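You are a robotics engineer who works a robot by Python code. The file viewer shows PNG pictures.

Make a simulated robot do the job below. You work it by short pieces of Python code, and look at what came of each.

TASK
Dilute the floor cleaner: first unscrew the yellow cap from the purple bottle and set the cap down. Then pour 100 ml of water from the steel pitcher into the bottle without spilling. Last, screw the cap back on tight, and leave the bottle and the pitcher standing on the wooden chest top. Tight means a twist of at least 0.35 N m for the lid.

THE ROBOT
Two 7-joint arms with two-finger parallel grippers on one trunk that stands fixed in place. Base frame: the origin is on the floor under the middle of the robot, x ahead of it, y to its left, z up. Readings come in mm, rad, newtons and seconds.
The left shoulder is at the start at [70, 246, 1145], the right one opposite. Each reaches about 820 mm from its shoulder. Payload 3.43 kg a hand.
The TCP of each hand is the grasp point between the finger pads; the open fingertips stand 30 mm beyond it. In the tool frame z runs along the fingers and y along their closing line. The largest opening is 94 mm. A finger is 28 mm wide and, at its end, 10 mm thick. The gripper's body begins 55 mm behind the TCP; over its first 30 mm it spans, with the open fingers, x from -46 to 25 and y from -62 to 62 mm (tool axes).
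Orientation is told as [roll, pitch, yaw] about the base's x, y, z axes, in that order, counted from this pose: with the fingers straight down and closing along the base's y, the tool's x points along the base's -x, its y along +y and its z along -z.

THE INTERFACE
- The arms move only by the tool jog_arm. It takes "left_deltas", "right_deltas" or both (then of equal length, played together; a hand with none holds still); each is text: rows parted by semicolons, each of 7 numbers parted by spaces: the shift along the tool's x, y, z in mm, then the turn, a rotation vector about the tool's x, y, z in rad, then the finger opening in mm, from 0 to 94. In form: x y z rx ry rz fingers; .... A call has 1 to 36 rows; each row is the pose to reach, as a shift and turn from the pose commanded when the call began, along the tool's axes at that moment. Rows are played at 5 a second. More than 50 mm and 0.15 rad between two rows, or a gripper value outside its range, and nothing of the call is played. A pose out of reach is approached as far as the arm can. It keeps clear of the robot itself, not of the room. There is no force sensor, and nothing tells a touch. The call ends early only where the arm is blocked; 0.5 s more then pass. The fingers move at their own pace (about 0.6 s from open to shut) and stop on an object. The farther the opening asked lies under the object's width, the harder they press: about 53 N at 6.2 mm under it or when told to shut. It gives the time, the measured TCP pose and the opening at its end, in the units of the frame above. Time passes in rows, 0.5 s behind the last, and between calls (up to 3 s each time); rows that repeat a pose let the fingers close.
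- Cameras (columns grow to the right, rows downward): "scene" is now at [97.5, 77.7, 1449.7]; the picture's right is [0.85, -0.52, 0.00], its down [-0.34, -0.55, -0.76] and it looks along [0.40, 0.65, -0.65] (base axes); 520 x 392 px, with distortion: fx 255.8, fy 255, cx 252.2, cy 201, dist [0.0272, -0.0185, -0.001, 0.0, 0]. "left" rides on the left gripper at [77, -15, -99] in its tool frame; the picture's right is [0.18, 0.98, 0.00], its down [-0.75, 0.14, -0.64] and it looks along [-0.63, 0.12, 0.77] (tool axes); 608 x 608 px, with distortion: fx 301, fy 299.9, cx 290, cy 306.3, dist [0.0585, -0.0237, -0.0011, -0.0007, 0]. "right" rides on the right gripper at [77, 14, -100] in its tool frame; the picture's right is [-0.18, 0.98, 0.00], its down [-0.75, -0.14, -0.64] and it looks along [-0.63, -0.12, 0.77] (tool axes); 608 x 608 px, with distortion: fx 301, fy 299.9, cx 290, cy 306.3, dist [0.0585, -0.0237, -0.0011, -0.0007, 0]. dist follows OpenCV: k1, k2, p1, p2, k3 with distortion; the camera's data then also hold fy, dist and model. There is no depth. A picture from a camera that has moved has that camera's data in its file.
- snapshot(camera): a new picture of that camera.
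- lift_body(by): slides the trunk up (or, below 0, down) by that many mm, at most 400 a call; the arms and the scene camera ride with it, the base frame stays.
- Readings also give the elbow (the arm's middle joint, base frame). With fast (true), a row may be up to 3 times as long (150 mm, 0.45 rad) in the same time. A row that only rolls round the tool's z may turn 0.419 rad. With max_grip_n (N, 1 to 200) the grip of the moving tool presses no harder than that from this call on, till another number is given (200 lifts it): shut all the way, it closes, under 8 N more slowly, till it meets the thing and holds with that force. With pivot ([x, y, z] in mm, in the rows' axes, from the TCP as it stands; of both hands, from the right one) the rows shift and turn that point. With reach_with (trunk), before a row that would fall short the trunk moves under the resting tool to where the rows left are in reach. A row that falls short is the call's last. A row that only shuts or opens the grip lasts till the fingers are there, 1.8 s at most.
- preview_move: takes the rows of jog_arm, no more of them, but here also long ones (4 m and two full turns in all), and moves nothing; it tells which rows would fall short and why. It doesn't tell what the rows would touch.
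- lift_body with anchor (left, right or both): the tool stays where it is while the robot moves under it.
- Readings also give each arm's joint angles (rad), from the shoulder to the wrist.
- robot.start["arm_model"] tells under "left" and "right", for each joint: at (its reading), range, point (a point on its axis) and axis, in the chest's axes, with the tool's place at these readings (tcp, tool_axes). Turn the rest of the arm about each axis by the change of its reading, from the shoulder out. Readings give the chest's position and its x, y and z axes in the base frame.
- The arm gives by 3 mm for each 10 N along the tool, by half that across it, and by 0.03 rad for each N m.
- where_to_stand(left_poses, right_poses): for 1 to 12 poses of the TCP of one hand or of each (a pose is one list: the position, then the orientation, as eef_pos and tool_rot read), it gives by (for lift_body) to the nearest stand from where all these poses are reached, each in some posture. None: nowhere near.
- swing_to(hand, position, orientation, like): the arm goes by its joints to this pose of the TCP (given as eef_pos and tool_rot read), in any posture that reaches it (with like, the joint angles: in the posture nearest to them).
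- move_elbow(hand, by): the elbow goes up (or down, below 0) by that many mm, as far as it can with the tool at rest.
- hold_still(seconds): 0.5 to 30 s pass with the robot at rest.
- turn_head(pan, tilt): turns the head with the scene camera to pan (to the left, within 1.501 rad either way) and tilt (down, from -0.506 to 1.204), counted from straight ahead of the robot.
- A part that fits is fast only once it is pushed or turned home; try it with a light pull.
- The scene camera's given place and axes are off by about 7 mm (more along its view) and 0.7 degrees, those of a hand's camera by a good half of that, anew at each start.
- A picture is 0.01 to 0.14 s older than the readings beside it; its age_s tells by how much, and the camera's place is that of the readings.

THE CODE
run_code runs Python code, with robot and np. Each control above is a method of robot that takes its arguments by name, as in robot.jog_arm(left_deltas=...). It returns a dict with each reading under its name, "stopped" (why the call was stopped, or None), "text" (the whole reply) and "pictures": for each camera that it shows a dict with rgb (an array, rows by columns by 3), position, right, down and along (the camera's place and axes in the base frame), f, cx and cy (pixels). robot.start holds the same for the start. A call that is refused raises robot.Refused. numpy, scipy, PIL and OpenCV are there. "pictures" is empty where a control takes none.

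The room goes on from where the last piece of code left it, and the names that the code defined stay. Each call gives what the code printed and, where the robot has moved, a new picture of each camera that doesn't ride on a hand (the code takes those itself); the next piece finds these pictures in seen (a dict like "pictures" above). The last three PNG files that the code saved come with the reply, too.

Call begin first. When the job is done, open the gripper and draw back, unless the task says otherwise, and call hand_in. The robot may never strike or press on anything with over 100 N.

Request:
begin()

```text
The code runs in /workdir/runs/start0.
time: 0.0
left_eef_pos: [379.8, 448.0, 1144.0]
left_tool_rot: [0.0, 0.001, -0.001]
left_opening: 94.1
left_joint angles: [2.857, -0.239, -0.817, 1.89, 0.819, -1.48, -0.48]
left_elbow: [172.4, 200.3, 1414.9]
right_eef_pos: [353.5, 59.3, 1209.0]
right_tool_rot: [0.0, 0.001, -0.001]
right_opening: 94.0
right_joint angles: [2.349, 0.166, 1.52, 1.553, 1.653, 2.044, -2.423]
right_elbow: [278.9, -265.2, 1350.7]
trunk travel left (down, up): [-725.0, 115.0]
chest position: [-0.3, -0.9, 1143.8]
chest axes: [[1.0, -0.0002, -0.0001], [0.0002, 1.0, -0.0001], [0.0001, 0.0001, 1.0]]
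head pan, tilt: [1.023, 0.707]
at 0 s; pictures: scene
```

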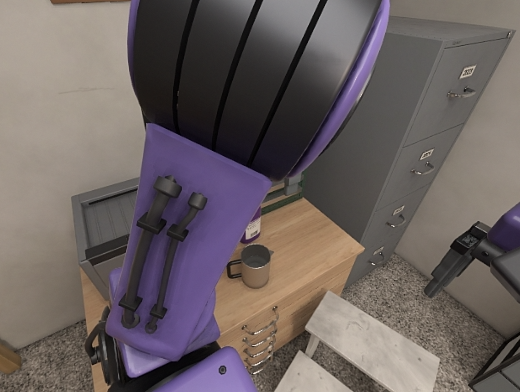

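```python
from PIL import Image
import json
def sv(p,name,scale=1):
    im=Image.fromarray(p['rgb'])
    if scale!=1: im=im.resize((int(im.width*scale),int(im.height*scale)),Image.LANCZOS)
    im.save(name)
print(robot.start.keys())
for k,v in robot.start.items():
    if k not in('pictures',): print(k,v)
print({k:{a:b for a,b in v.items() if a!='rgb'} for k,v in robot.start['pictures'].items()})
for c in ['left','right']:
    r=robot.snapshot(camera=c)
    p=r['pictures'][c]
    print({a:b for a,b in p.items() if a!='rgb'})
    sv(p,c+'.png',1.5)
```

```text
dict_keys(['stopped', 'text', 'time', 'left_eef_pos', 'left_tool_rot', 'left_opening', 'left_joint angles', 'left_elbow', 'right_eef_pos', 'right_tool_rot', 'right_opening', 'right_joint angles', 'right_elbow', 'trunk travel left (down, up)', 'chest position', 'chest axes', 'head pan, tilt', 'pictures', 'arm_model'])
stopped None
text time: 0.0
left_eef_pos: [379.8, 448.0, 1144.0]
left_tool_rot: [0.0, 0.001, -0.001]
left_opening: 94.1
left_joint angles: [2.857, -0.239, -0.817, 1.89, 0.819, -1.48, -0.48]
left_elbow: [172.4, 200.3, 1414.9]
right_eef_pos: [353.5, 59.3, 1209.0]
right_tool_rot: [0.0, 0.001, -0.001]
right_opening: 94.0
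right_joint angles: [2.349, 0.166, 1.52, 1.553, 1.653, 2.044, -2.423]
right_elbow: [278.9, -265.2, 1350.7]
trunk travel left (down, up): [-725.0, 115.0]
chest position: [-0.3, -0.9, 1143.8]
chest axes: [[1.0, -0.0002, -0.0001], [0.0002, 1.0, -0.0001], [0.0001, 0.0001, 1.0]]
head pan, tilt: [1.023, 0.707]
time 0.0
left_eef_pos [379.8, 448.0, 1144.0]
left_tool_rot [0.0, 0.001, -0.001]
left_opening 94.1
left_joint angles [2.857, -0.239, -0.817, 1.89, 0.819, -1.48, -0.48]
left_elbow [172.4, 200.3, 1414.9]
right_eef_pos [353.5, 59.3, 1209.0]
right_tool_rot [0.0, 0.001, -0.001]
right_opening 94.0
right_joint angles [2.349, 0.166, 1.52, 1.553, 1.653, 2.044, -2.423]
right_elbow [278.9, -265.2, 1350.7]
trunk travel left (down, up) [-725.0, 115.0]
chest position [-0.3, -0.9, 1143.8]
chest axes [[1.0, -0.0002, -0.0001], [0.0002, 1.0, -0.0001], [0.0001, 0.0001, 1.0]]
head pan, tilt [1.023, 0.707]
arm_model {'left': {'at': [2.8578, -0.23981, -0.81734, 1.89089, 0.81838, -1.48056, -0.47962], 'range': [[-1.15192, 2.96706], [-0.40143, 2.56563], [-2.56563, 2.56563], [0.03491, 2.51327], [-2.86234, 2.86234], [-2.86234, 2.86234], [-3.00197, 3.00197]], 'point': [[69.9, 176.9, 0.1], [69.9, 246.1, 0.1], [93.5, 225.5, 81.1], [169.5, 198.4, 269.4], [246.2, 278.3, 261.4], [379.0, 448.2, 189.3], [379.1, 448.2, 134.3]], 'axis': [[0.0, -1.0, -0.0001], [-0.96, 0.0, 0.2799], [-0.2719, 0.2376, -0.9325], [-0.6547, 0.6645, 0.3602], [-0.5839, -0.7473, 0.3172], [0.3988, -0.7687, 0.5], [-0.0004, -0.0004, 1.0]], 'slides': [False, False, False, False, False, False, False], 'tcp': [379.1, 448.3, -0.7], 'tool_axes': [[-1.0, 0.0007, -0.0004], [0.0007, 1.0, 0.0004], [0.0004, 0.0004, -1.0]]}, 'right': {'at': [2.34869, 0.16546, 1.52088, 1.55334, 1.6523, 2.04361, -2.42217], 'range': [[-1.15192, 2.96706], [-0.40143, 2.56563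], [-2.56563, 2.56563], [0.03491, 2.51327], [-2.86234, 2.86234], [-2.86234, 2.86234], [-3.00197, 3.00197]], 'point': [[69.9, -177.2, 0.1], [69.9, -246.4, 0.0], [130.9, -260.7, 60.2], [277.8, -264.9, 202.9], [316.1, -165.2, 233.2], [353.5, 58.2, 254.2], [353.5, 58.2, 199.2]], 'axis': [[0.0, -1.0, -0.0001], [0.7019, 0.0001, -0.7123], [0.7026, -0.1648, 0.6923], [-0.6952, 0.0491, 0.7172], [0.1644, 0.9821, 0.0922], [-0.5707, 0.6517, -0.4996], [-0.0001, 0.0009, -1.0]], 'slides': [False, False, False, False, False, False, False], 'tcp': [353.5, 58.3, 64.2], 'tool_axes': [[-1.0, -0.0001, 0.0001], [-0.0001, 1.0, 0.0009], [-0.0001, 0.0009, -1.0]]}}
{'scene': {'position': array([  97.5,   77.7, 1449.7]), 'right': array([ 0.8531, -0.5217,  0.    ]), 'down': array([-0.3392, -0.5546, -0.7599]), 'along': array([ 0.3964,  0.6483, -0.6501]), 'f': 255.8, 'cx': 252.2, 'cy': 201.0, 'fy': 255.0, 'dist': array([ 0.0272, -0.0185, -0.001 ,  0.    ,  0.    ]), 'model': 'radial', 'age_s': 0.031}, 'right': {'position': array([ 276.1,   73. , 1309.6]), 'right': array([0.1845, 0.9828, 0.    ]), 'down': array([ 0.7544, -0.1418,  0.6409]), 'along': array([ 0.6299, -0.1182, -0.7676]), 'f': 301.0, 'cx': 290.0, 'cy': 306.3, 'fy': 299.9, 'dist': array([ 0.0585, -0.0237, -0.0011, -0.0007,  0.    ]), 'model': 'radial', 'age_s': 0.044}, 'left': {'position': array([ 302.1,  435. , 1243.2]), 'right': array([-1.833e-01,  9.831e-01,  2.000e-04]), 'down': array([0.7547, 0.1405, 0.6407]), 'along': array([ 0.6299,  0.1176, -0.7677]), 'f': 301.0, 'cx': 290.0, 'cy': 306.3, 'fy': 299.9, 'dist': array([ 0.0585, -0.0237, -0.0011, -0.0007,  0.    ]), 'model': 'radial', 'age_s': 0.054}}
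{'position': array([ 302.1,  435. , 1243.2]), 'right': array([-1.833e-01,  9.831e-01,  2.000e-04]), 'down': array([0.7547, 0.1405, 0.6407]), 'along': array([ 0.6299,  0.1176, -0.7677]), 'f': 301.0, 'cx': 290.0, 'cy': 306.3, 'fy': 299.9, 'dist': array([ 0.0585, -0.0237, -0.0011, -0.0007,  0.    ]), 'model': 'radial', 'age_s': 0.054}
{'position': array([ 276.1,   73. , 1309.6]), 'right': array([0.1845, 0.9828, 0.    ]), 'down': array([ 0.7544, -0.1418,  0.6409]), 'along': array([ 0.6299, -0.1182, -0.7676]), 'f': 301.0, 'cx': 290.0, 'cy': 306.3, 'fy': 299.9, 'dist': array([ 0.0585, -0.0237, -0.0011, -0.0007,  0.    ]), 'model': 'radial', 'age_s': 0.044}
at 0 s; pictures: left.png, right.png
```

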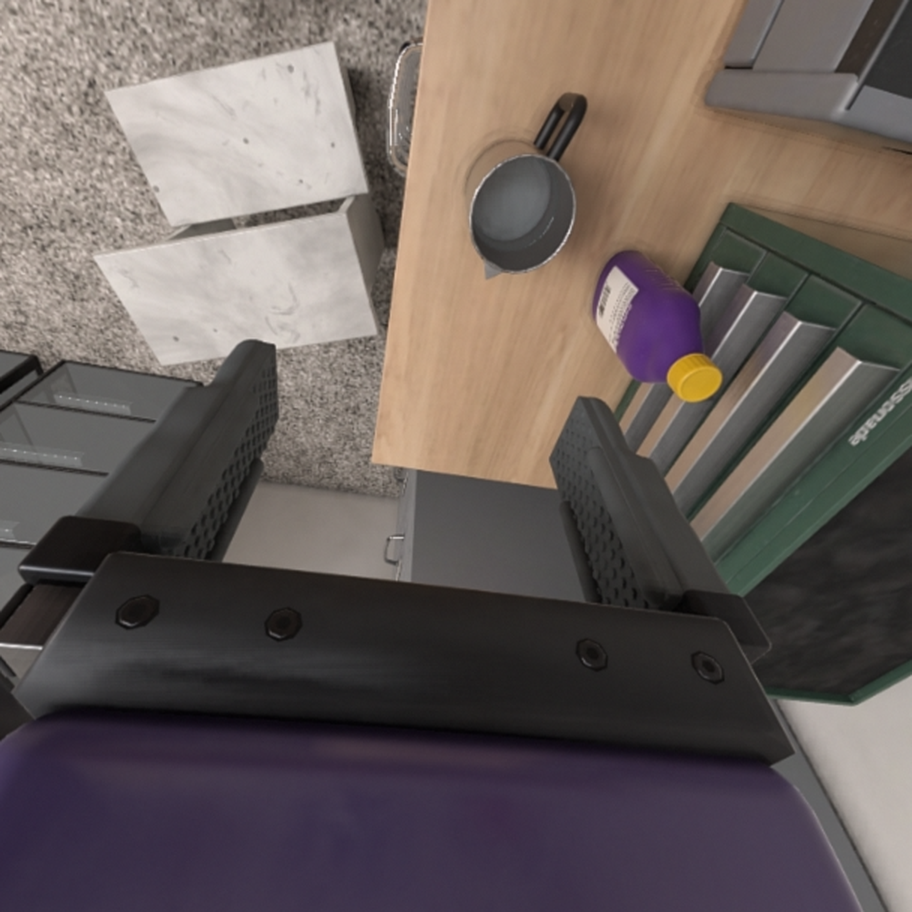

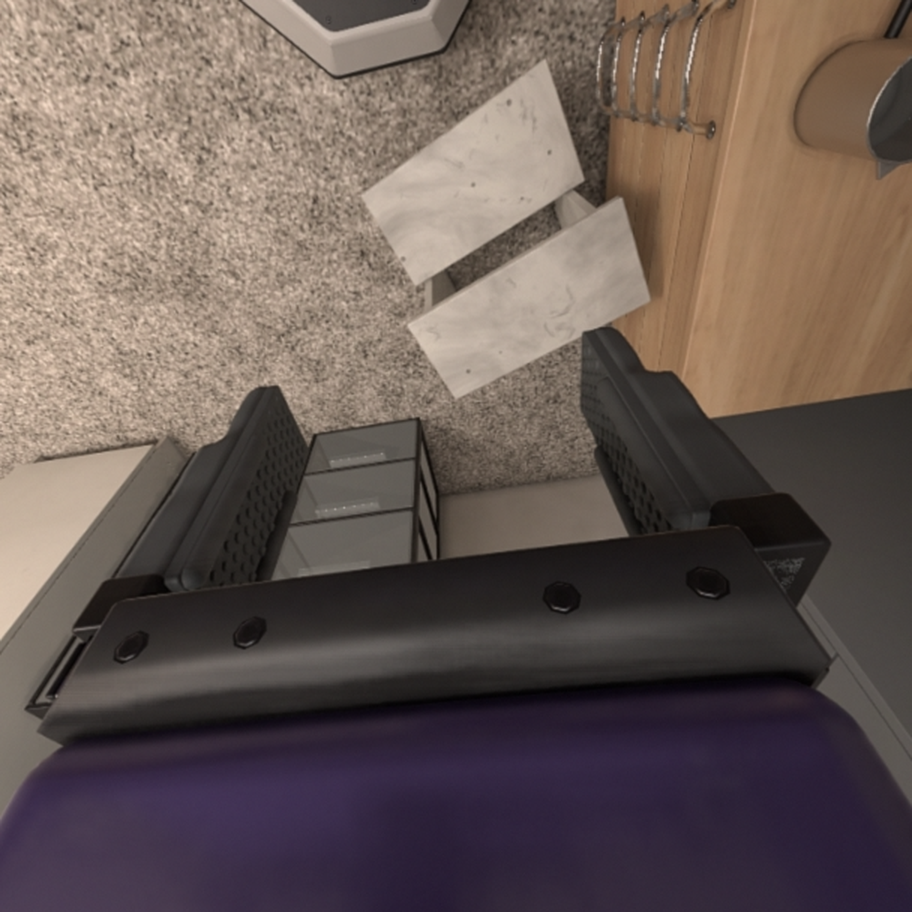

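```python
import cv2, pickle
from scipy.spatial.transform import Rotation as Rot
np.set_printoptions(precision=3,suppress=True,linewidth=160)
R0=np.diag([-1.,1,-1])
def rpy2R(r): return Rot.from_euler('xyz',r).as_matrix()@R0
def R2rpy(R): return Rot.from_matrix(R@R0.T).as_euler('xyz')
def KD(p): return np.array([[p['f'],0,p['cx']],[0,p.get('fy',p['f']),p['cy']],[0,0,1]]),np.array(p['dist'],float)
def camR(p): return np.stack([p['right'],p['down'],p['along']],1)
def ray(p,u,v):
    K,D=KD(p)
    x=cv2.undistortPointsIter(np.array([[[u,v]]],float),K,D,None,None,(3,50,1e-9))[0,0]
    d=camR(p)@np.array([x[0],x[1],1]); return np.array(p['position'],float),d/np.linalg.norm(d)
def onz(p,u,v,z):
    o,d=ray(p,u,v); return o+d*(z-o[2])/d[2]
def proj(p,X):
    K,D=KD(p); X=np.atleast_2d(X).astype(float)
    Xc=(X-p['position'])@camR(p)
    return cv2.projectPoints(Xc,np.zeros(3),np.zeros(3),K,D)[0][:,0]
def tri(*obs):
    A=np.zeros((3,3));b=np.zeros(3);rs=[]
    for p,u,v in obs:
        o,d=ray(p,u,v);M=np.eye(3)-np.outer(d,d);A+=M;b+=M@o;rs.append((o,M))
    X=np.linalg.solve(A,b)
    return X,[round(float(np.linalg.norm(M@(X-o))),1) for o,M in rs]
PICS={}
def snap(c,name=None,scale=1.5):
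    p=robot.snapshot(camera=c)['pictures'][c]
    if name:
        PICS[name]=p; sv(p,name+'.png',scale)
    return p
def crop(p,box,name,s=4,grid=True):
    x0,y0,x1,y1=box
    im=cv2.resize(p['rgb'][y0:y1,x0:x1],None,fx=s,fy=s,interpolation=cv2.INTER_CUBIC)
    if grid:
        st=20 if (x1-x0)>100 else 10
        for x in range((x0//st+1)*st,x1,st):
            X=int((x-x0+.5)*s); cv2.line(im,(X,0),(X,8),(255,255,0),1); cv2.putText(im,str(x),(X-12,20),0,0.38,(255,255,0),1)
        for y in range((y0//st+1)*st,y1,st):
            Y=int((y-y0+.5)*s); cv2.line(im,(0,Y),(8,Y),(255,255,0),1); cv2.putText(im,str(y),(10,Y+4),0,0.38,(255,255,0),1)
    Image.fromarray(im).save(name)
L0=snap('left');Rr0=snap('right');S0=snap('scene')
print('spout',tri((L0,486/1.5,277/1.5),(Rr0,877/1.5,179/1.5)))
print('corner',tri((L0,373/1.5,462/1.5),(S0,364,248)))
crop(S0,(200,170,380,330),'a.png',5)
crop(L0,(290,40,510,290),'b.png',4)
```

```text
spout (array([452.548, 519.784, 735.575]), [1.3, 1.3])
corner (array([855.949, 421.221, 600.866]), [0.3, 0.3])
at 0 s; pictures: a.png, b.png
```

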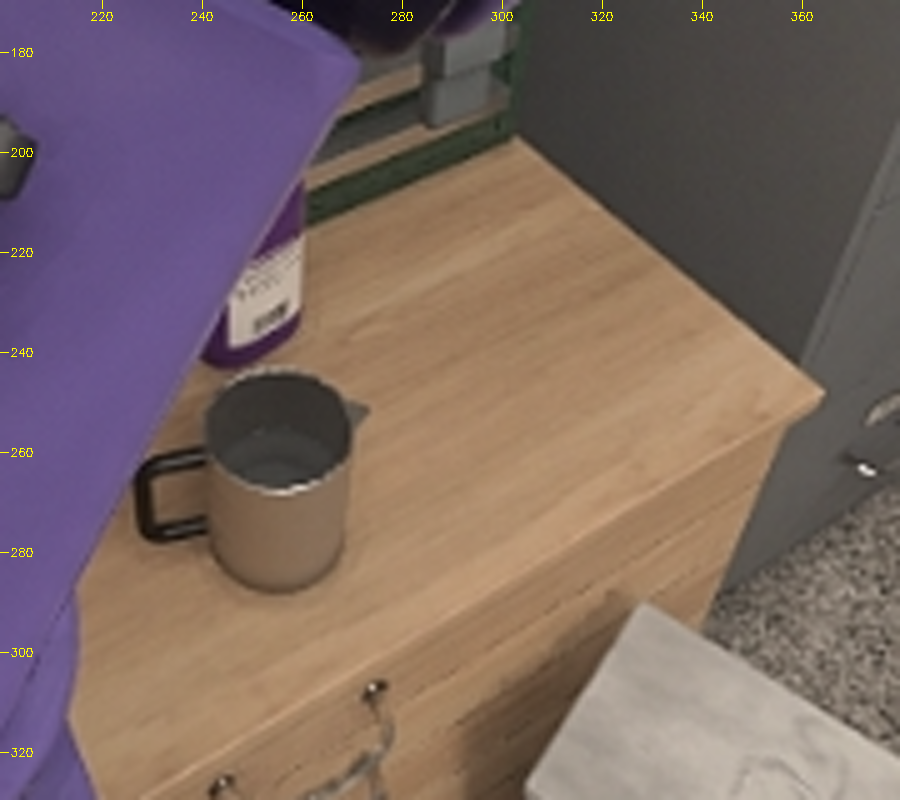

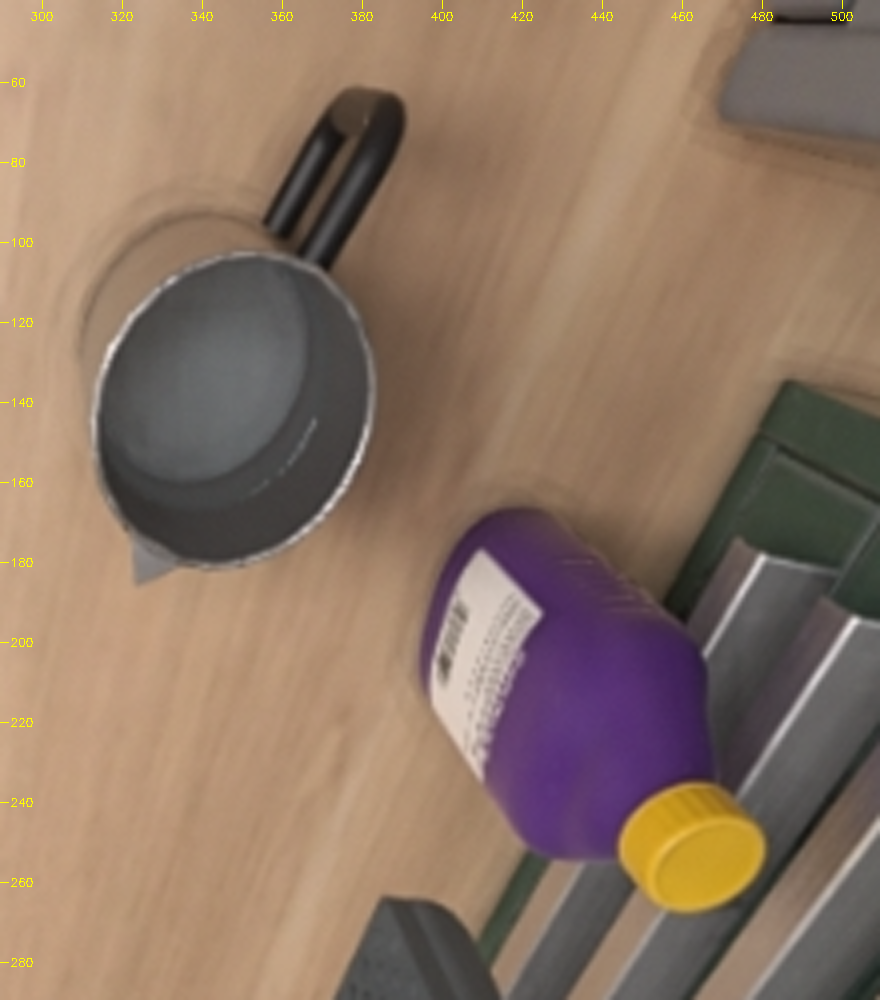

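```python
ST={'r':robot.start}
CMD={h:[np.array(robot.start[h+'_eef_pos'],float),rpy2R(robot.start[h+'_tool_rot'])] for h in('left','right')}
GRIP={'left':94,'right':94}
def meas(h,r=None):
    r=r or ST['r']; return np.array(r[h+'_eef_pos'],float),rpy2R(r[h+'_tool_rot'])
def sync(h):
    CMD[h]=list(meas(h))
def show(r=None,hs=('left','right')):
    r=r or ST['r']
    print('t',r['time'],'stopped',r['stopped'],'chest',r['chest position'])
    for h in hs:
        p,R=meas(h,r)
        print(' ',h,p,r[h+'_tool_rot'],'open',r[h+'_opening'],'q',r[h+'_joint angles'],'elb',r[h+'_elbow'],'err',p-CMD[h][0],Rot.from_matrix(R@CMD[h][1].T).as_rotvec())
def interp(p0,R0_,p1,R1,step=30,rstep=0.1,nmin=1,smooth=False):
    rv=Rot.from_matrix(R0_.T@R1).as_rotvec()
    n=max(nmin,int(np.ceil(max(np.linalg.norm(p1-p0)/step,np.linalg.norm(rv)/rstep)*(1.5 if smooth else 1)-1e-9)))
    out=[]
    for i in range(1,n+1):
        s=i/n
        if smooth: s=3*s*s-2*s**3
        out.append((p0+(p1-p0)*s,R0_@Rot.from_rotvec(rv*s).as_matrix()))
    return out
def rows(h,poses,g=None):
    p0,R0_=CMD[h];out=[]
    for i,ps in enumerate(poses):
        p,R=ps[0],ps[1]
        gg=ps[2] if len(ps)>2 else (GRIP[h] if g is None else g)
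        d=R0_.T@(p-p0);rv=Rot.from_matrix(R0_.T@R).as_rotvec()
        out.append(' '.join('%.2f'%x for x in d)+' '+' '.join('%.5f'%x for x in rv)+' %.2f'%gg)
    return '; '.join(out)
def play(h,poses,g=None,quiet=False,**kw):
    if g is not None: GRIP[h]=g
    for i in range(0,len(poses),36):
        ch=poses[i:i+36]
        r=robot.jog_arm(**{h+'_deltas':rows(h,ch)},**kw); ST['r']=r
        if len(ch[-1])>2: GRIP[h]=ch[-1][2]
        CMD[h]=[np.array(ch[-1][0],float),ch[-1][1]]
        if r['stopped']:
            print('STOPPED',r['text']); sync(h); return r
    if not quiet: show(r,(h,))
    return r
def go(h,p=None,R=None,g=None,step=30,rstep=0.1,nmin=1,smooth=False,**kw):
    p0,R0_=CMD[h]
    p=p0 if p is None else np.array(p,float); R=R0_ if R is None else R
    return play(h,interp(p0,R0_,p,R,step,rstep,nmin,smooth),g,**kw)
def prev(h,wps):
    r=robot.preview_move(**{h+'_deltas':rows(h,wps)}); print(r['text']); return r
def Rz(a): return Rot.from_rotvec([0,0,a]).as_matrix()
def Rx(a): return Rot.from_rotvec([a,0,0]).as_matrix()
def Ry(a): return Rot.from_rotvec([0,a,0]).as_matrix()
D=np.pi/180
prev('left',[(np.array([400,430,1144.]),Rz(80*D)@R0)])
r=go('left',[400,430,1144],Rz(80*D)@R0)
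L1=snap('left','L1')
```

```text
every row is in reach
t 3.4 stopped None chest [-0.6, -0.7, 1143.7]
  left [ 398.8  431.6 1145.7] [0.0, 0.0, 1.397] open 94.1 q [2.777, -0.316, -0.838, 1.859, 0.949, -1.539, 0.927] elb [183.8, 177.7, 1400.6] err [-1.2  1.6  1.7] [0.    0.    0.001]
at 3 s; pictures: scene, L1.png
```

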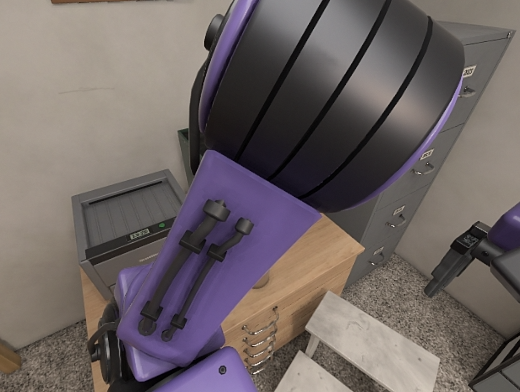

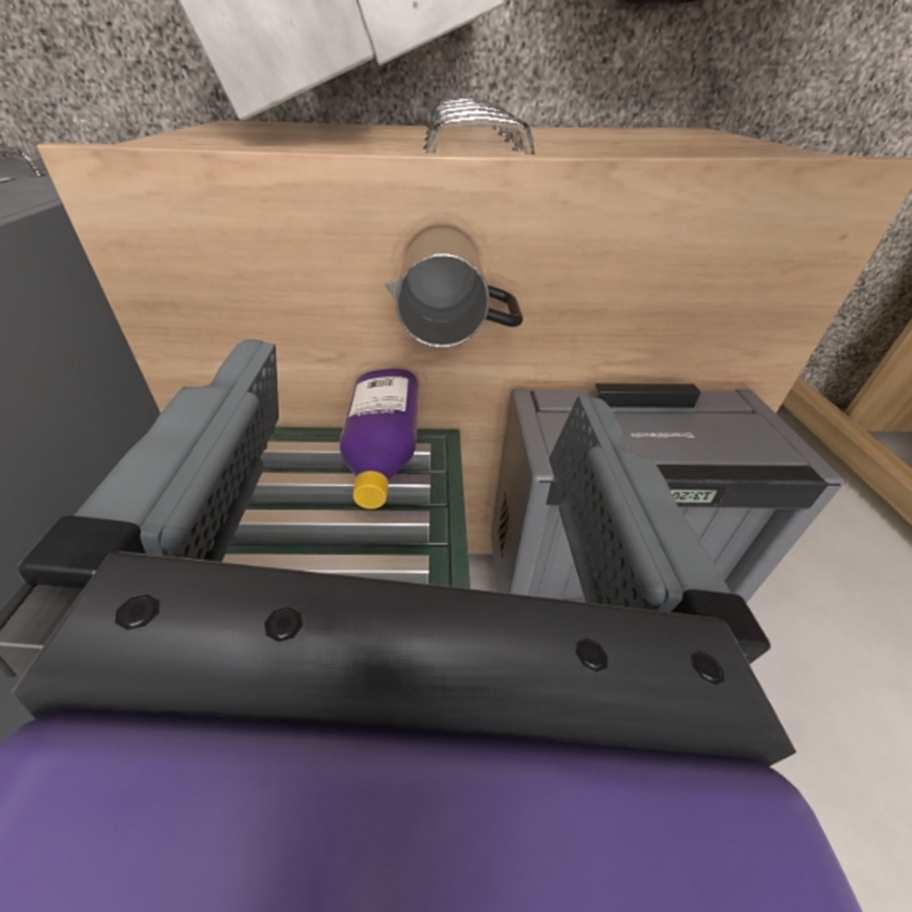

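```python
crop(L1,(200,130,380,350),'a.png',5)
print('corner',tri((L0,373/1.5,462/1.5),(L1,38/1.5,145/1.5)))
print('cap top',tri((L0,466.5,255),(L1,370.5/1.5,495/1.5)))
print('spout',tri((L0,323.3,185.5),(L1,385/1.5,286/1.5)))
print('green corner',tri((L0,486,134.5),(L1,460/1.5,430/1.5)))
for n,(u,v) in dict(edgeL=(38,145),edgeM=(470,155),edgeR=(911,161),sideR=(778,405),sideL=(160,410),greenbase=(460,430),greenbase2=(275,428),app=(512,390),app2=(753,390),back=(480,555),botbase=(388,370)).items():
    print(n,onz(L1,u/1.5,v/1.5,600))
for n,(u,v) in dict(green=(731,203),app=(705,100),green2=(625,395)).items():
    print(n,onz(L0,u/1.5,v/1.5,600))
print(onz(S0,302.5,197,600))
```

```text
corner (array([833.939, 422.332, 627.807]), [0.8, 0.8])
cap top (array([469.098, 712.313, 877.146]), [0.8, 0.8])
spout (array([448.803, 516.445, 764.369]), [2.9, 2.9])
green corner (array([353.52 , 788.816, 644.901]), [1.6, 1.6])
edgeL [854.251 426.103 600.   ]
edgeM [358.577 424.913 600.   ]
edgeR [-158.763  428.813  600.   ]
sideR [-172.16   768.002  600.   ]
sideL [855.327 788.878 600.   ]
greenbase [350.885 823.182 600.   ]
greenbase2 [673.965 823.088 600.   ]
app [269.379 740.915 600.   ]
app2 [-118.547  739.436  600.   ]
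back [ 289.23  1172.518  600.   ]
botbase [471.08  706.385 600.   ]
green [357.135 816.997 600.   ]
app [272.447 729.662 600.   ]
green2 [636.786 815.2   600.   ]
[855.409 815.925 600.   ]
at 3 s; pictures: a.png
```

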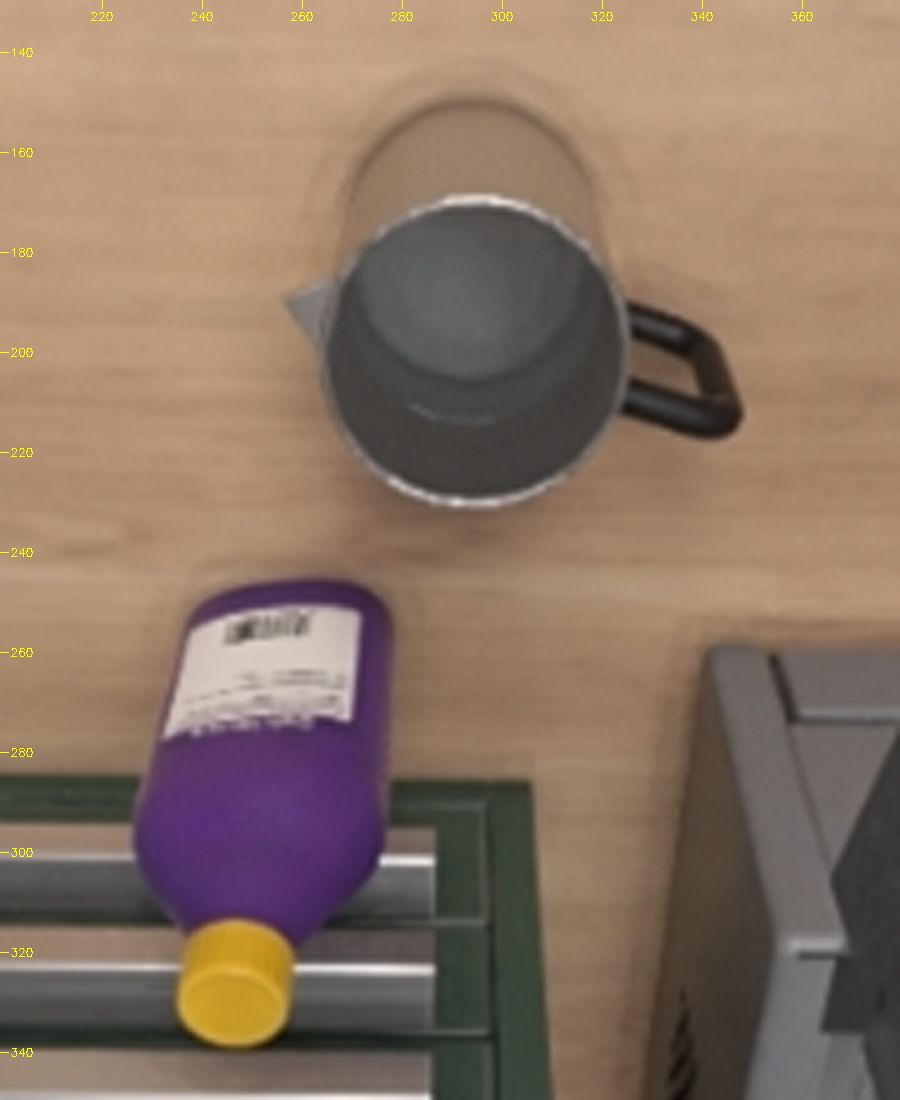

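```python
from scipy.optimize import least_squares
AM=robot.start['arm_model']
def fk(h,q,zc=None,full=False):
    m=AM[h];R=np.eye(3);t=np.zeros(3);pts=[]
    for i in range(7):
        a=np.array(m['axis'][i]);a=a/np.linalg.norm(a);p=np.array(m['point'][i])
        pts.append(R@p+t)
        Ri=Rot.from_rotvec(a*(q[i]-m['at'][i])).as_matrix()
        t=R@(p-Ri@p)+t;R=R@Ri
    if zc is None: zc=ST['r']['chest position'][2]
    off=np.array([0,0,zc])
    P=R@np.array(m['tcp'])+t+off;RR=R@np.array(m['tool_axes']).T
    return (P,RR,np.array(pts)+off) if full else (P,RR)
print(fk('left',ST['r']['left_joint angles']),meas('left'))
def ik(h,p,R,zc,q0=None,n=12,seed=0):
    rg=np.array(AM[h]['range']);rs=np.random.RandomState(seed);out=[]
    for k in range(n):
        qi=np.array(q0,float) if (q0 is not None and k==0) else rs.uniform(rg[:,0]+.1,rg[:,1]-.1)
        qi=np.clip(qi,rg[:,0]+.021,rg[:,1]-.021)
        def f(q):
            P,RR=fk(h,q,zc)
            return np.r_[(P-p),200*Rot.from_matrix(RR@R.T).as_rotvec(),0.05*(q-qi)]
        s=least_squares(f,qi,bounds=(rg[:,0]+.02,rg[:,1]-.02),max_nfev=60)
        e=np.linalg.norm(s.fun[:6])
        out.append((e,s.x))
    out.sort(key=lambda x:x[0]);return out
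def toolR(az,el,roll=0):
    """fingers point to azimuth az, el below the horizon; camera (tool x) on top for roll=0"""
    z=np.array([np.cos(az)*np.cos(el),np.sin(az)*np.cos(el),-np.sin(el)])
    x=np.array([np.cos(az)*np.sin(el),np.sin(az)*np.sin(el),np.cos(el)])
    return np.stack([x,np.cross(z,x),z],1)@Rz(roll)
for y in (300,400,480):
    for x in (250,350):
        R=toolR(85*D,0)
        r=robot.where_to_stand(right_poses=[[x,y,720,*R2rpy(R)]])
        print(x,y,r['text'])
```

```text
(array([ 399.128,  430.26 , 1143.7  ]), array([[-0.173, -0.985, -0.   ],
       [-0.985,  0.173,  0.   ],
       [-0.   ,  0.   , -1.   ]])) (array([ 398.8,  431.6, 1145.7]), array([[-0.173, -0.985,  0.   ],
       [-0.985,  0.173,  0.   ],
       [ 0.   ,  0.   , -1.   ]]))
solution.py:74: UserWarning: Gimbal lock detected. Setting third angle to zero since it is not possible to uniquely determine all angles.
250 300 by: -200.0
350 300 by: -200.0
250 400 by: -400.0
350 400 by: -400.0
250 480 by: None
350 480 by: None
at 3 s; pictures: scene
```

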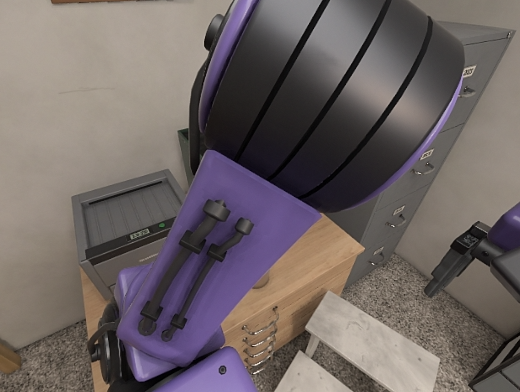

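```python
import warnings; warnings.filterwarnings('ignore')
def ony(p,u,v,y):
    o,d=ray(p,u,v); return o+d*(y-o[1])/d[1]
print('app top',ony(L1,532/1.5,483/1.5,735),ony(L1,840/1.5,487/1.5,735))
print('green top',ony(L0,720/1.5,600/1.5,815))
VIEWS=[]
def view(h,name,scale=1.5):
    r=robot.snapshot(camera=h);p=r['pictures'][h];PICS[name]=p
    p['tcp']=meas(h);p['hand']=h
    VIEWS.append(name)
    if scale: sv(p,name+'.png',scale)
    return p
view('left','L1',0)
def lift(by,**kw):
    z0=ST['r']['chest position'][2]
    r=robot.lift_body(by=by,**kw);ST['r']=r
    for h in('left','right'):
        if kw.get('anchor') not in (h,'both'): CMD[h][0]=CMD[h][0]+np.array([0,0,r['chest position'][2]-z0])
    show(r);return r
lift(-130)
r=go('left',[330,560,1020],Rz(40*D)@R0,smooth=True)
view('left','L2')
```

```text
app top [275.573 735.    831.481] [-95.76  735.    833.699]
green top [671.741 815.    960.885]
t 5.7 stopped None chest [0.6, 0.2, 1017.0]
  left [ 398.9  431.1 1013.3] [0.0, 0.0, 1.397] open 94.1 q [2.786, -0.305, -0.826, 1.864, 0.932, -1.524, 0.929] elb [186.2, 179.2, 1277.4] err [-1.1  1.1 -4. ] [0.    0.    0.001]
  right [ 353.6   58.4 1078.2] [0.0, 0.001, -0.001] open 94.0 q [2.342, 0.166, 1.522, 1.557, 1.648, 2.04, -2.417] elb [277.0, -265.8, 1216.5] err [ 0.1 -0.9 -4.1] [0. 0. 0.]
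t 8.2 stopped None chest [1.1, -0.1, 1014.5]
  left [ 329.9  560.4 1017.6] [-0.004, 0.002, 0.7] open 94.1 q [2.717, -0.052, -1.126, 1.73, 0.874, -1.539, -0.056] elb [202.7, 257.1, 1272.6] err [-0.1  0.4 -2.4] [-0.004 -0.001  0.002]
at 8 s; pictures: scene, L2.png
```

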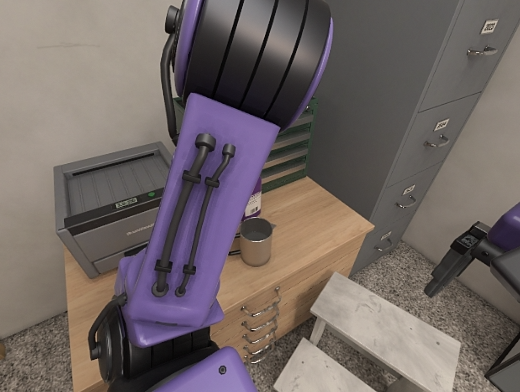

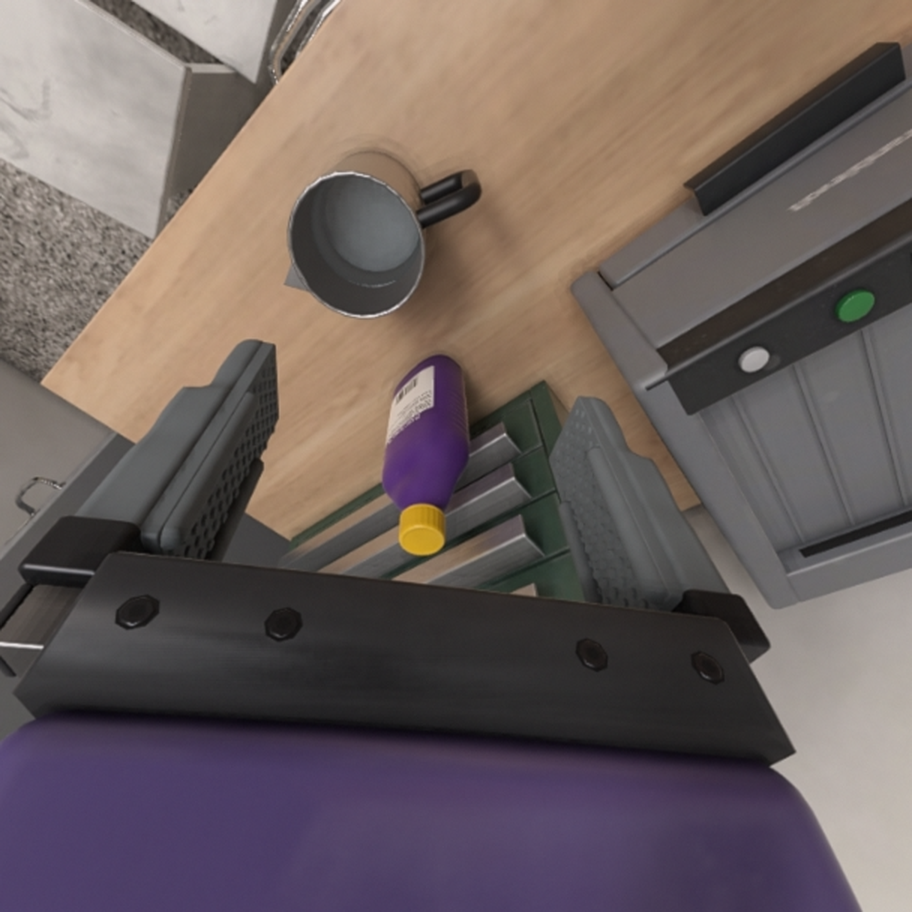

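```python
for h in('left','right'): CMD[h][0]=CMD[h][0]-np.array([0,0,3.3])
def lift(by,**kw):
    r=robot.lift_body(by=by,**kw);ST['r']=r
    for h in('left','right'):
        if kw.get('anchor') not in (h,'both'): CMD[h][0]=CMD[h][0]+np.array([0,0,by])
    show(r);return r
wps=[([380,620,950],20),([450,560,950],100),([480,500,950],150),([400,460,900],90),([300,520,900],0)]
prev('left',[(np.array(p,float),Rz(a*D)@R0) for p,a in wps])
for i,(p,a) in enumerate(wps):
    r=go('left',p,Rz(a*D)@R0,smooth=True,rstep=0.14)
    if r['stopped']:break
    view('left','L%d'%(3+i),0)
Image.fromarray(np.hstack([PICS[n]['rgb'] for n in('L3','L4')])).save('a.png')
Image.fromarray(np.hstack([PICS[n]['rgb'] for n in('L5','L6')])).save('b.png')
sv(PICS['L7'],'c.png',1.5)
```

```text
every row is in reach
t 9.9 stopped None chest [0.8, -0.0, 1014.4]
  left [379.6 621.1 949.8] [-0.001, -0.002, 0.348] open 94.1 q [2.559, 0.22, -1.016, 1.48, 0.815, -1.412, -0.391] elb [237.4, 335.1, 1236.8] err [-0.4  1.1 -0.2] [-0.    -0.002 -0.001]
t 13.2 stopped None chest [0.9, -0.0, 1015.0]
  left [450.5 560.8 950.4] [0.001, 0.001, 1.743] open 94.1 q [2.368, 0.023, -1.028, 1.442, 1.108, -1.534, 1.1] elb [281.4, 280.1, 1212.6] err [0.5 0.8 0.4] [-0.001  0.001 -0.002]
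t 15.5 stopped None chest [0.8, -0.2, 1014.4]
  left [480.  502.6 951.2] [0.0, -0.002, 2.616] open 94.1 q [2.323, -0.147, -1.025, 1.497, 1.237, -1.58, 2.053] elb [293.4, 227.8, 1201.8] err [0.  2.6 1.2] [ 0.001  0.002 -0.002]
t 18.6 stopped None chest [0.9, 0.1, 1014.5]
  left [399.9 459.4 900.5] [-0.001, -0.001, 1.569] open 94.1 q [2.545, -0.23, -0.855, 1.955, 1.028, -1.215, 0.803] elb [247.1, 199.6, 1243.2] err [-0.1 -0.6  0.5] [ 0.001 -0.001 -0.002]
t 22.3 stopped None chest [0.8, -0.1, 1014.8]
  left [298.3 520.  901. ] [-0.003, -0.003, -0.001] open 94.1 q [2.754, -0.028, -0.99, 2.093, 0.724, -1.054, -0.953] elb [191.8, 263.7, 1282.3] err [-1.7  0.   1. ] [-0.003 -0.003 -0.001]
at 22 s; pictures: scene, a.png, b.png, c.png
```

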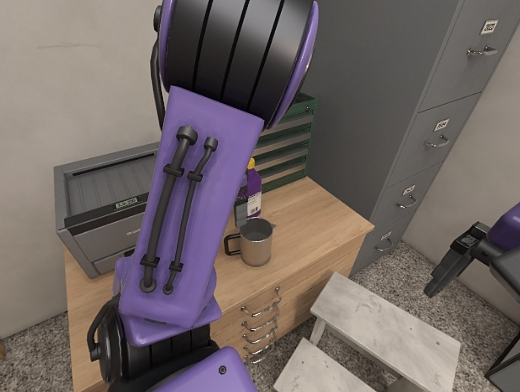

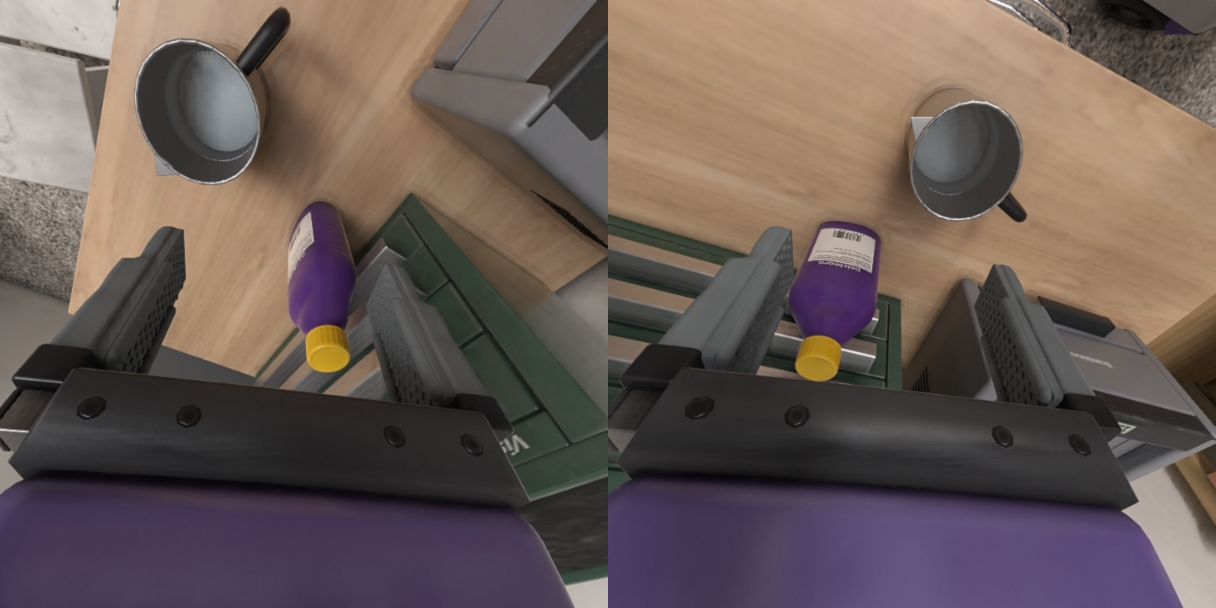

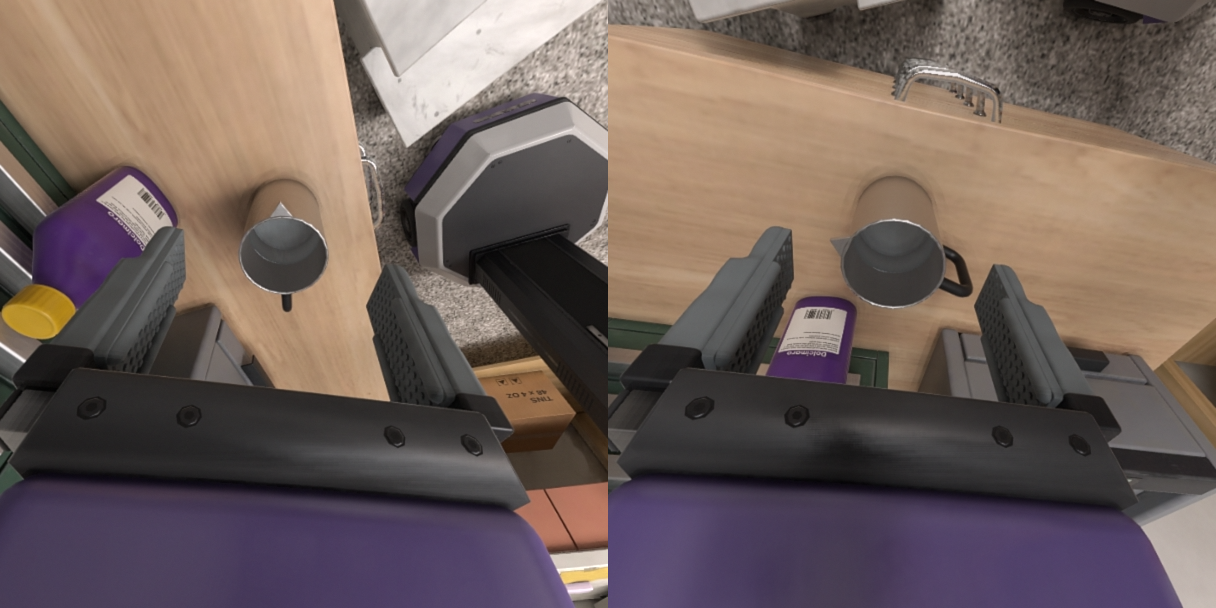

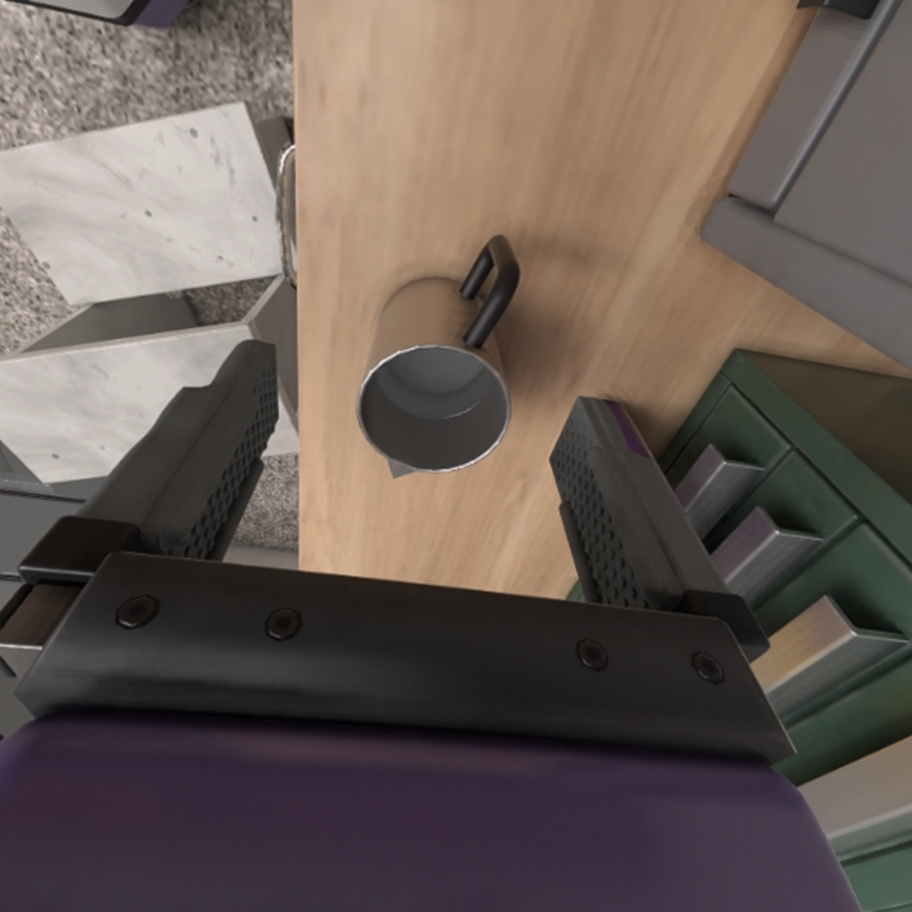

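```python
# nominal camera in tool frame
def camtool(p):
    P,R=p['tcp'];return R.T@(p['position']-P),R.T@camR(p)
for n in VIEWS: print(n,camtool(PICS[n])[0],Rot.from_matrix(camtool(PICS[n])[1]).as_rotvec())
maskL=np.full((608,608),255,np.uint8)
cv2.fillPoly(maskL,[(np.array([[0,560],[50,510],[150,410],[205,375],[240,330],[282,335],[285,440],[240,555],[570,590],[540,450],[575,388],[615,392],[665,455],[730,585],[775,610],[800,750],[875,912],[0,912]])/1.5).astype(np.int32)],0)
sift=cv2.SIFT_create(6000,contrastThreshold=0.012)
def feats(p,mask):
    g=cv2.cvtColor(p['rgb'],cv2.COLOR_RGB2GRAY)
    g=cv2.createCLAHE(3.0,(6,6)).apply(g)
    k,d=sift.detectAndCompute(g,mask)
    d=np.sqrt(d/d.sum(1,keepdims=True))
    return np.array([x.pt for x in k])-0.25,d
def undist(p,uv):
    K,Dd=KD(p);x=cv2.undistortPointsIter(np.asarray(uv,float).reshape(-1,1,2),K,Dd,None,None,(3,50,1e-9))[:,0]
    return np.c_[x,np.ones(len(x))]
def matchviews(names,mask):
    F={n:feats(PICS[n],mask) for n in names};M=[]
    bf=cv2.BFMatcher()
    for i,a in enumerate(names):
        for j,b in enumerate(names):
            if j<=i: continue
            ms=[m for m,n in bf.knnMatch(F[a][1],F[b][1],k=2) if m.distance<0.8*n.distance]
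            if not ms: continue
            ua=F[a][0][[m.queryIdx for m in ms]];ub=F[b][0][[m.trainIdx for m in ms]]
            xa=undist(PICS[a],ua);xb=undist(PICS[b],ub)
            da=xa@camR(PICS[a]).T;db=xb@camR(PICS[b]).T
            da/=np.linalg.norm(da,axis=1)[:,None];db/=np.linalg.norm(db,axis=1)[:,None]
            t=PICS[b]['position']-PICS[a]['position'];t=t/np.linalg.norm(t)
            e=np.einsum('ij,ij->i',np.cross(t,da),db)/np.sqrt((np.cross(t,da)**2).sum(1)+(np.cross(t,db)**2).sum(1))
            ok=np.abs(e)<0.02
            M.append((i,j,xa[ok],xb[ok]));print(a,b,len(ms),ok.sum(),end=' | ')
    return M
NL=['L1','L2','L3','L4','L5','L6','L7']
ML=matchviews(NL,maskL)
```

```text
L1 [ 77.198 -15.99  -98.5  ] [-0.58  -0.48   1.325]
L2 [ 76.277 -14.504 -99.39 ] [-0.58  -0.483  1.324]
L3 [ 76.503 -14.187 -99.739] [-0.578 -0.478  1.324]
L4 [ 76.946 -14.549 -99.438] [-0.583 -0.482  1.327]
L5 [ 78.041 -12.201 -98.756] [-0.58  -0.479  1.324]
L6 [ 75.874 -15.036 -99.761] [-0.579 -0.481  1.324]
L7 [ 77.191 -13.174 -98.893] [-0.578 -0.481  1.325]
L1 L2 127 82 | L1 L3 70 30 | L1 L4 192 154 | L1 L5 93 51 | L1 L6 788 760 | L1 L7 66 35 | L2 L3 231 188 | L2 L4 92 55 | L2 L5 52 16 | L2 L6 43 15 | L2 L7 136 101 | L3 L4 74 36 | L3 L5 55 27 | L3 L6 46 9 | L3 L7 115 67 | L4 L5 140 107 | L4 L6 338 307 | L4 L7 63 30 | L5 L6 95 46 | L5 L7 44 12 | L6 L7 56 19 |
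at 22 s; pictures: none, as the robot has not moved
```

```python
def calib(names,M,sp=0.7,sr=0.001):
    n=len(names)
    def cams(x):
        out=[]
        for i,nm in enumerate(names):
            p=PICS[nm];R=np.stack([p.get('right0',p['right']),p.get('down0',p['down']),p.get('along0',p['along'])],1);o=p.get('position0',p['position'])
            e=x[6+6*i:12+6*i]
            out.append((o+R@(x[:3]+e[:3]),R@Rot.from_rotvec(x[3:6]+e[3:]).as_matrix()))
        return out
    def res(x,W=None):
        C=cams(x);r=[]
        for i,j,xa,xb in M:
            da=xa@C[i][1].T;db=xb@C[j][1].T
            da/=np.linalg.norm(da,axis=1)[:,None];db/=np.linalg.norm(db,axis=1)[:,None]
            t=C[j][0]-C[i][0];t=t/np.linalg.norm(t)
            e=np.einsum('ij,ij->i',np.cross(t,da),db)/np.sqrt((np.cross(t,da)**2).sum(1)+(np.cross(t,db)**2).sum(1))*300/0.4
            e=np.sign(e)*np.sqrt(np.log1p(e*e))*min(1,np.sqrt(100/max(1,len(e))))
            r.append(e)
        r.append(x[:3]/3);r.append(x[3:6]/0.006)
        E=x[6:].reshape(-1,6);r.append((E[:,:3]/sp).ravel());r.append((E[:,3:]/sr).ravel())
        return np.concatenate(r)
    s=least_squares(res,np.zeros(6+6*n),x_scale=np.tile([1,1,1,.002,.002,.002],n+1))
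    cov=np.linalg.inv(s.jac.T@s.jac)
    print('mount',s.x[:3],s.x[3:6]*1000,'sd',np.sqrt(np.diag(cov))[:3],np.sqrt(np.diag(cov))[3:6]*1000,'cost',s.cost,0.5*(res(0*s.x)**2).sum())
    print(s.x[6:].reshape(-1,6)*[1,1,1,1000,1000,1000])
    return s.x,cams(s.x)
xL,CL=calib(NL,ML)
```

```text
mount [ 3.076 -3.77  -3.17 ] [-4.447 -0.228 -1.224] sd [0.783 2.007 2.345] [1.    2.555 2.958] cost 356.88262900232286 831.6985563805492
[[ 0.414 -0.013 -0.131  0.539  0.099  0.122]
 [ 0.512 -0.368 -0.823  0.337  0.799 -0.639]
 [-0.214  0.12   0.137 -0.145 -0.52  -0.02 ]
 [ 0.328 -0.61  -0.533  0.003  0.29   0.096]
 [-0.935  0.325  0.044 -0.695 -1.568 -0.128]
 [-0.118 -0.232  0.303  0.786  0.518  0.66 ]
 [ 0.18   0.572  0.83  -0.949  0.377 -0.125]]
at 22 s; pictures: none, as the robot has not moved
```

```python
wps=[(np.array([330,600,900.]),Rz(35*D)@Ry(-25*D)@R0),(np.array([400,540,930.]),Rz(60*D)@Rx(28*D)@R0),(np.array([420,560,930.]),Rz(90*D)@Ry(25*D)@Rx(-15*D)@R0)]
r=prev('left',wps)
if 'every row' in r['text']:
  for i,(p,R) in enumerate(wps):
    r=go('left',p,R,smooth=True,rstep=0.14)
    if r['stopped']:break
    view('left','L%d'%(8+i),0)
  Image.fromarray(np.hstack([PICS[n]['rgb'] for n in('L9','L10')])).save('a.png')
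  sv(PICS['L8'],'c.png',1.5)
  NL+=['L8','L9','L10']
  ML=matchviews(NL,maskL);print()
  xL,CL=calib(NL,ML)
```

```text
every row is in reach
t 24.4 stopped None chest [0.9, -0.0, 1014.4]
  left [330.3 600.4 900.6] [0.002, -0.437, 0.611] open 94.1 q [2.787, 0.098, -1.066, 2.084, 1.056, -0.634, -0.942] elb [183.0, 300.6, 1279.8] err [0.3 0.4 0.6] [0.002 0.    0.001]
t 27.0 stopped None chest [0.0, 0.0, 1015.4]
  left [399.3 541.3 931.4] [0.489, -0.002, 1.048] open 94.1 q [2.183, -0.215, -1.1, 1.571, 0.892, -1.545, 0.515] elb [312.8, 210.2, 1168.4] err [-0.7  1.3  1.4] [ 0.002 -0.001  0.001]
t 29.9 stopped None chest [-0.3, 0.3, 1014.0]
  left [420.9 561.3 929.6] [-0.261, 0.435, 1.573] open 94.1 q [2.506, 0.295, -1.002, 1.487, 1.361, -1.71, 0.841] elb [244.9, 354.2, 1220.4] err [ 0.9  1.3 -0.4] [0.001 0.001 0.002]
L1 L2 127 82 | L1 L3 70 30 | L1 L4 192 154 | L1 L5 93 51 | L1 L6 788 760 | L1 L7 66 35 | L1 L8 81 32 | L1 L9 98 60 | L1 L10 123 103 | L2 L3 231 188 | L2 L4 92 55 | L2 L5 52 16 | L2 L6 43 15 | L2 L7 136 101 | L2 L8 137 81 | L2 L9 106 71 | L2 L10 226 199 | L3 L4 74 36 | L3 L5 55 27 | L3 L6 46 9 | L3 L7 115 67 | L3 L8 111 70 | L3 L9 73 34 | L3 L10 110 93 | L4 L5 140 107 | L4 L6 338 307 | L4 L7 63 30 | L4 L8 72 32 | L4 L9 157 125 | L4 L10 110 86 | L5 L6 95 46 | L5 L7 44 12 | L5 L8 65 13 | L5 L9 96 52 | L5 L10 97 63 | L6 L7 56 19 | L6 L8 70 14 | L6 L9 116 78 | L6 L10 107 63 | L7 L8 131 97 | L7 L9 48 20 | L7 L10 103 71 | L8 L9 49 23 | L8 L10 39 19 | L9 L10 65 28 | 
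mount [ 2.803 -4.803 -1.873] [-3.798  0.619 -1.826] sd [0.431 0.649 0.932] [0.667 0.956 1.129] cost 883.3613616742016 2085.384176107459
[[ 0.378  0.365 -0.249  0.631 -0.004 -0.205]
 [ 0.565 -0.211 -0.664  0.365  1.072 -1.083]
 [-0.174  0.121  0.097 -0.329  0.155 -0.508]
 [ 0.364 -0.539 -0.333  0.133 -0.095  0.054]
 [-0.928  0.346 -0.153 -0.717 -1.542  0.219]
 [-0.244 -0.249  0.511  1.013  0.133  0.628]
 [ 0.312  0.602  0.958 -1.084  0.308 -0.655]
 [-0.369 -0.086 -0.227 -0.238 -1.44   1.041]
 [ 0.306 -0.45  -0.196  0.663  0.956 -0.359]
 [-0.057 -0.16   0.154 -0.541  0.475  0.816]]
at 30 s; pictures: scene, a.png, c.png
```

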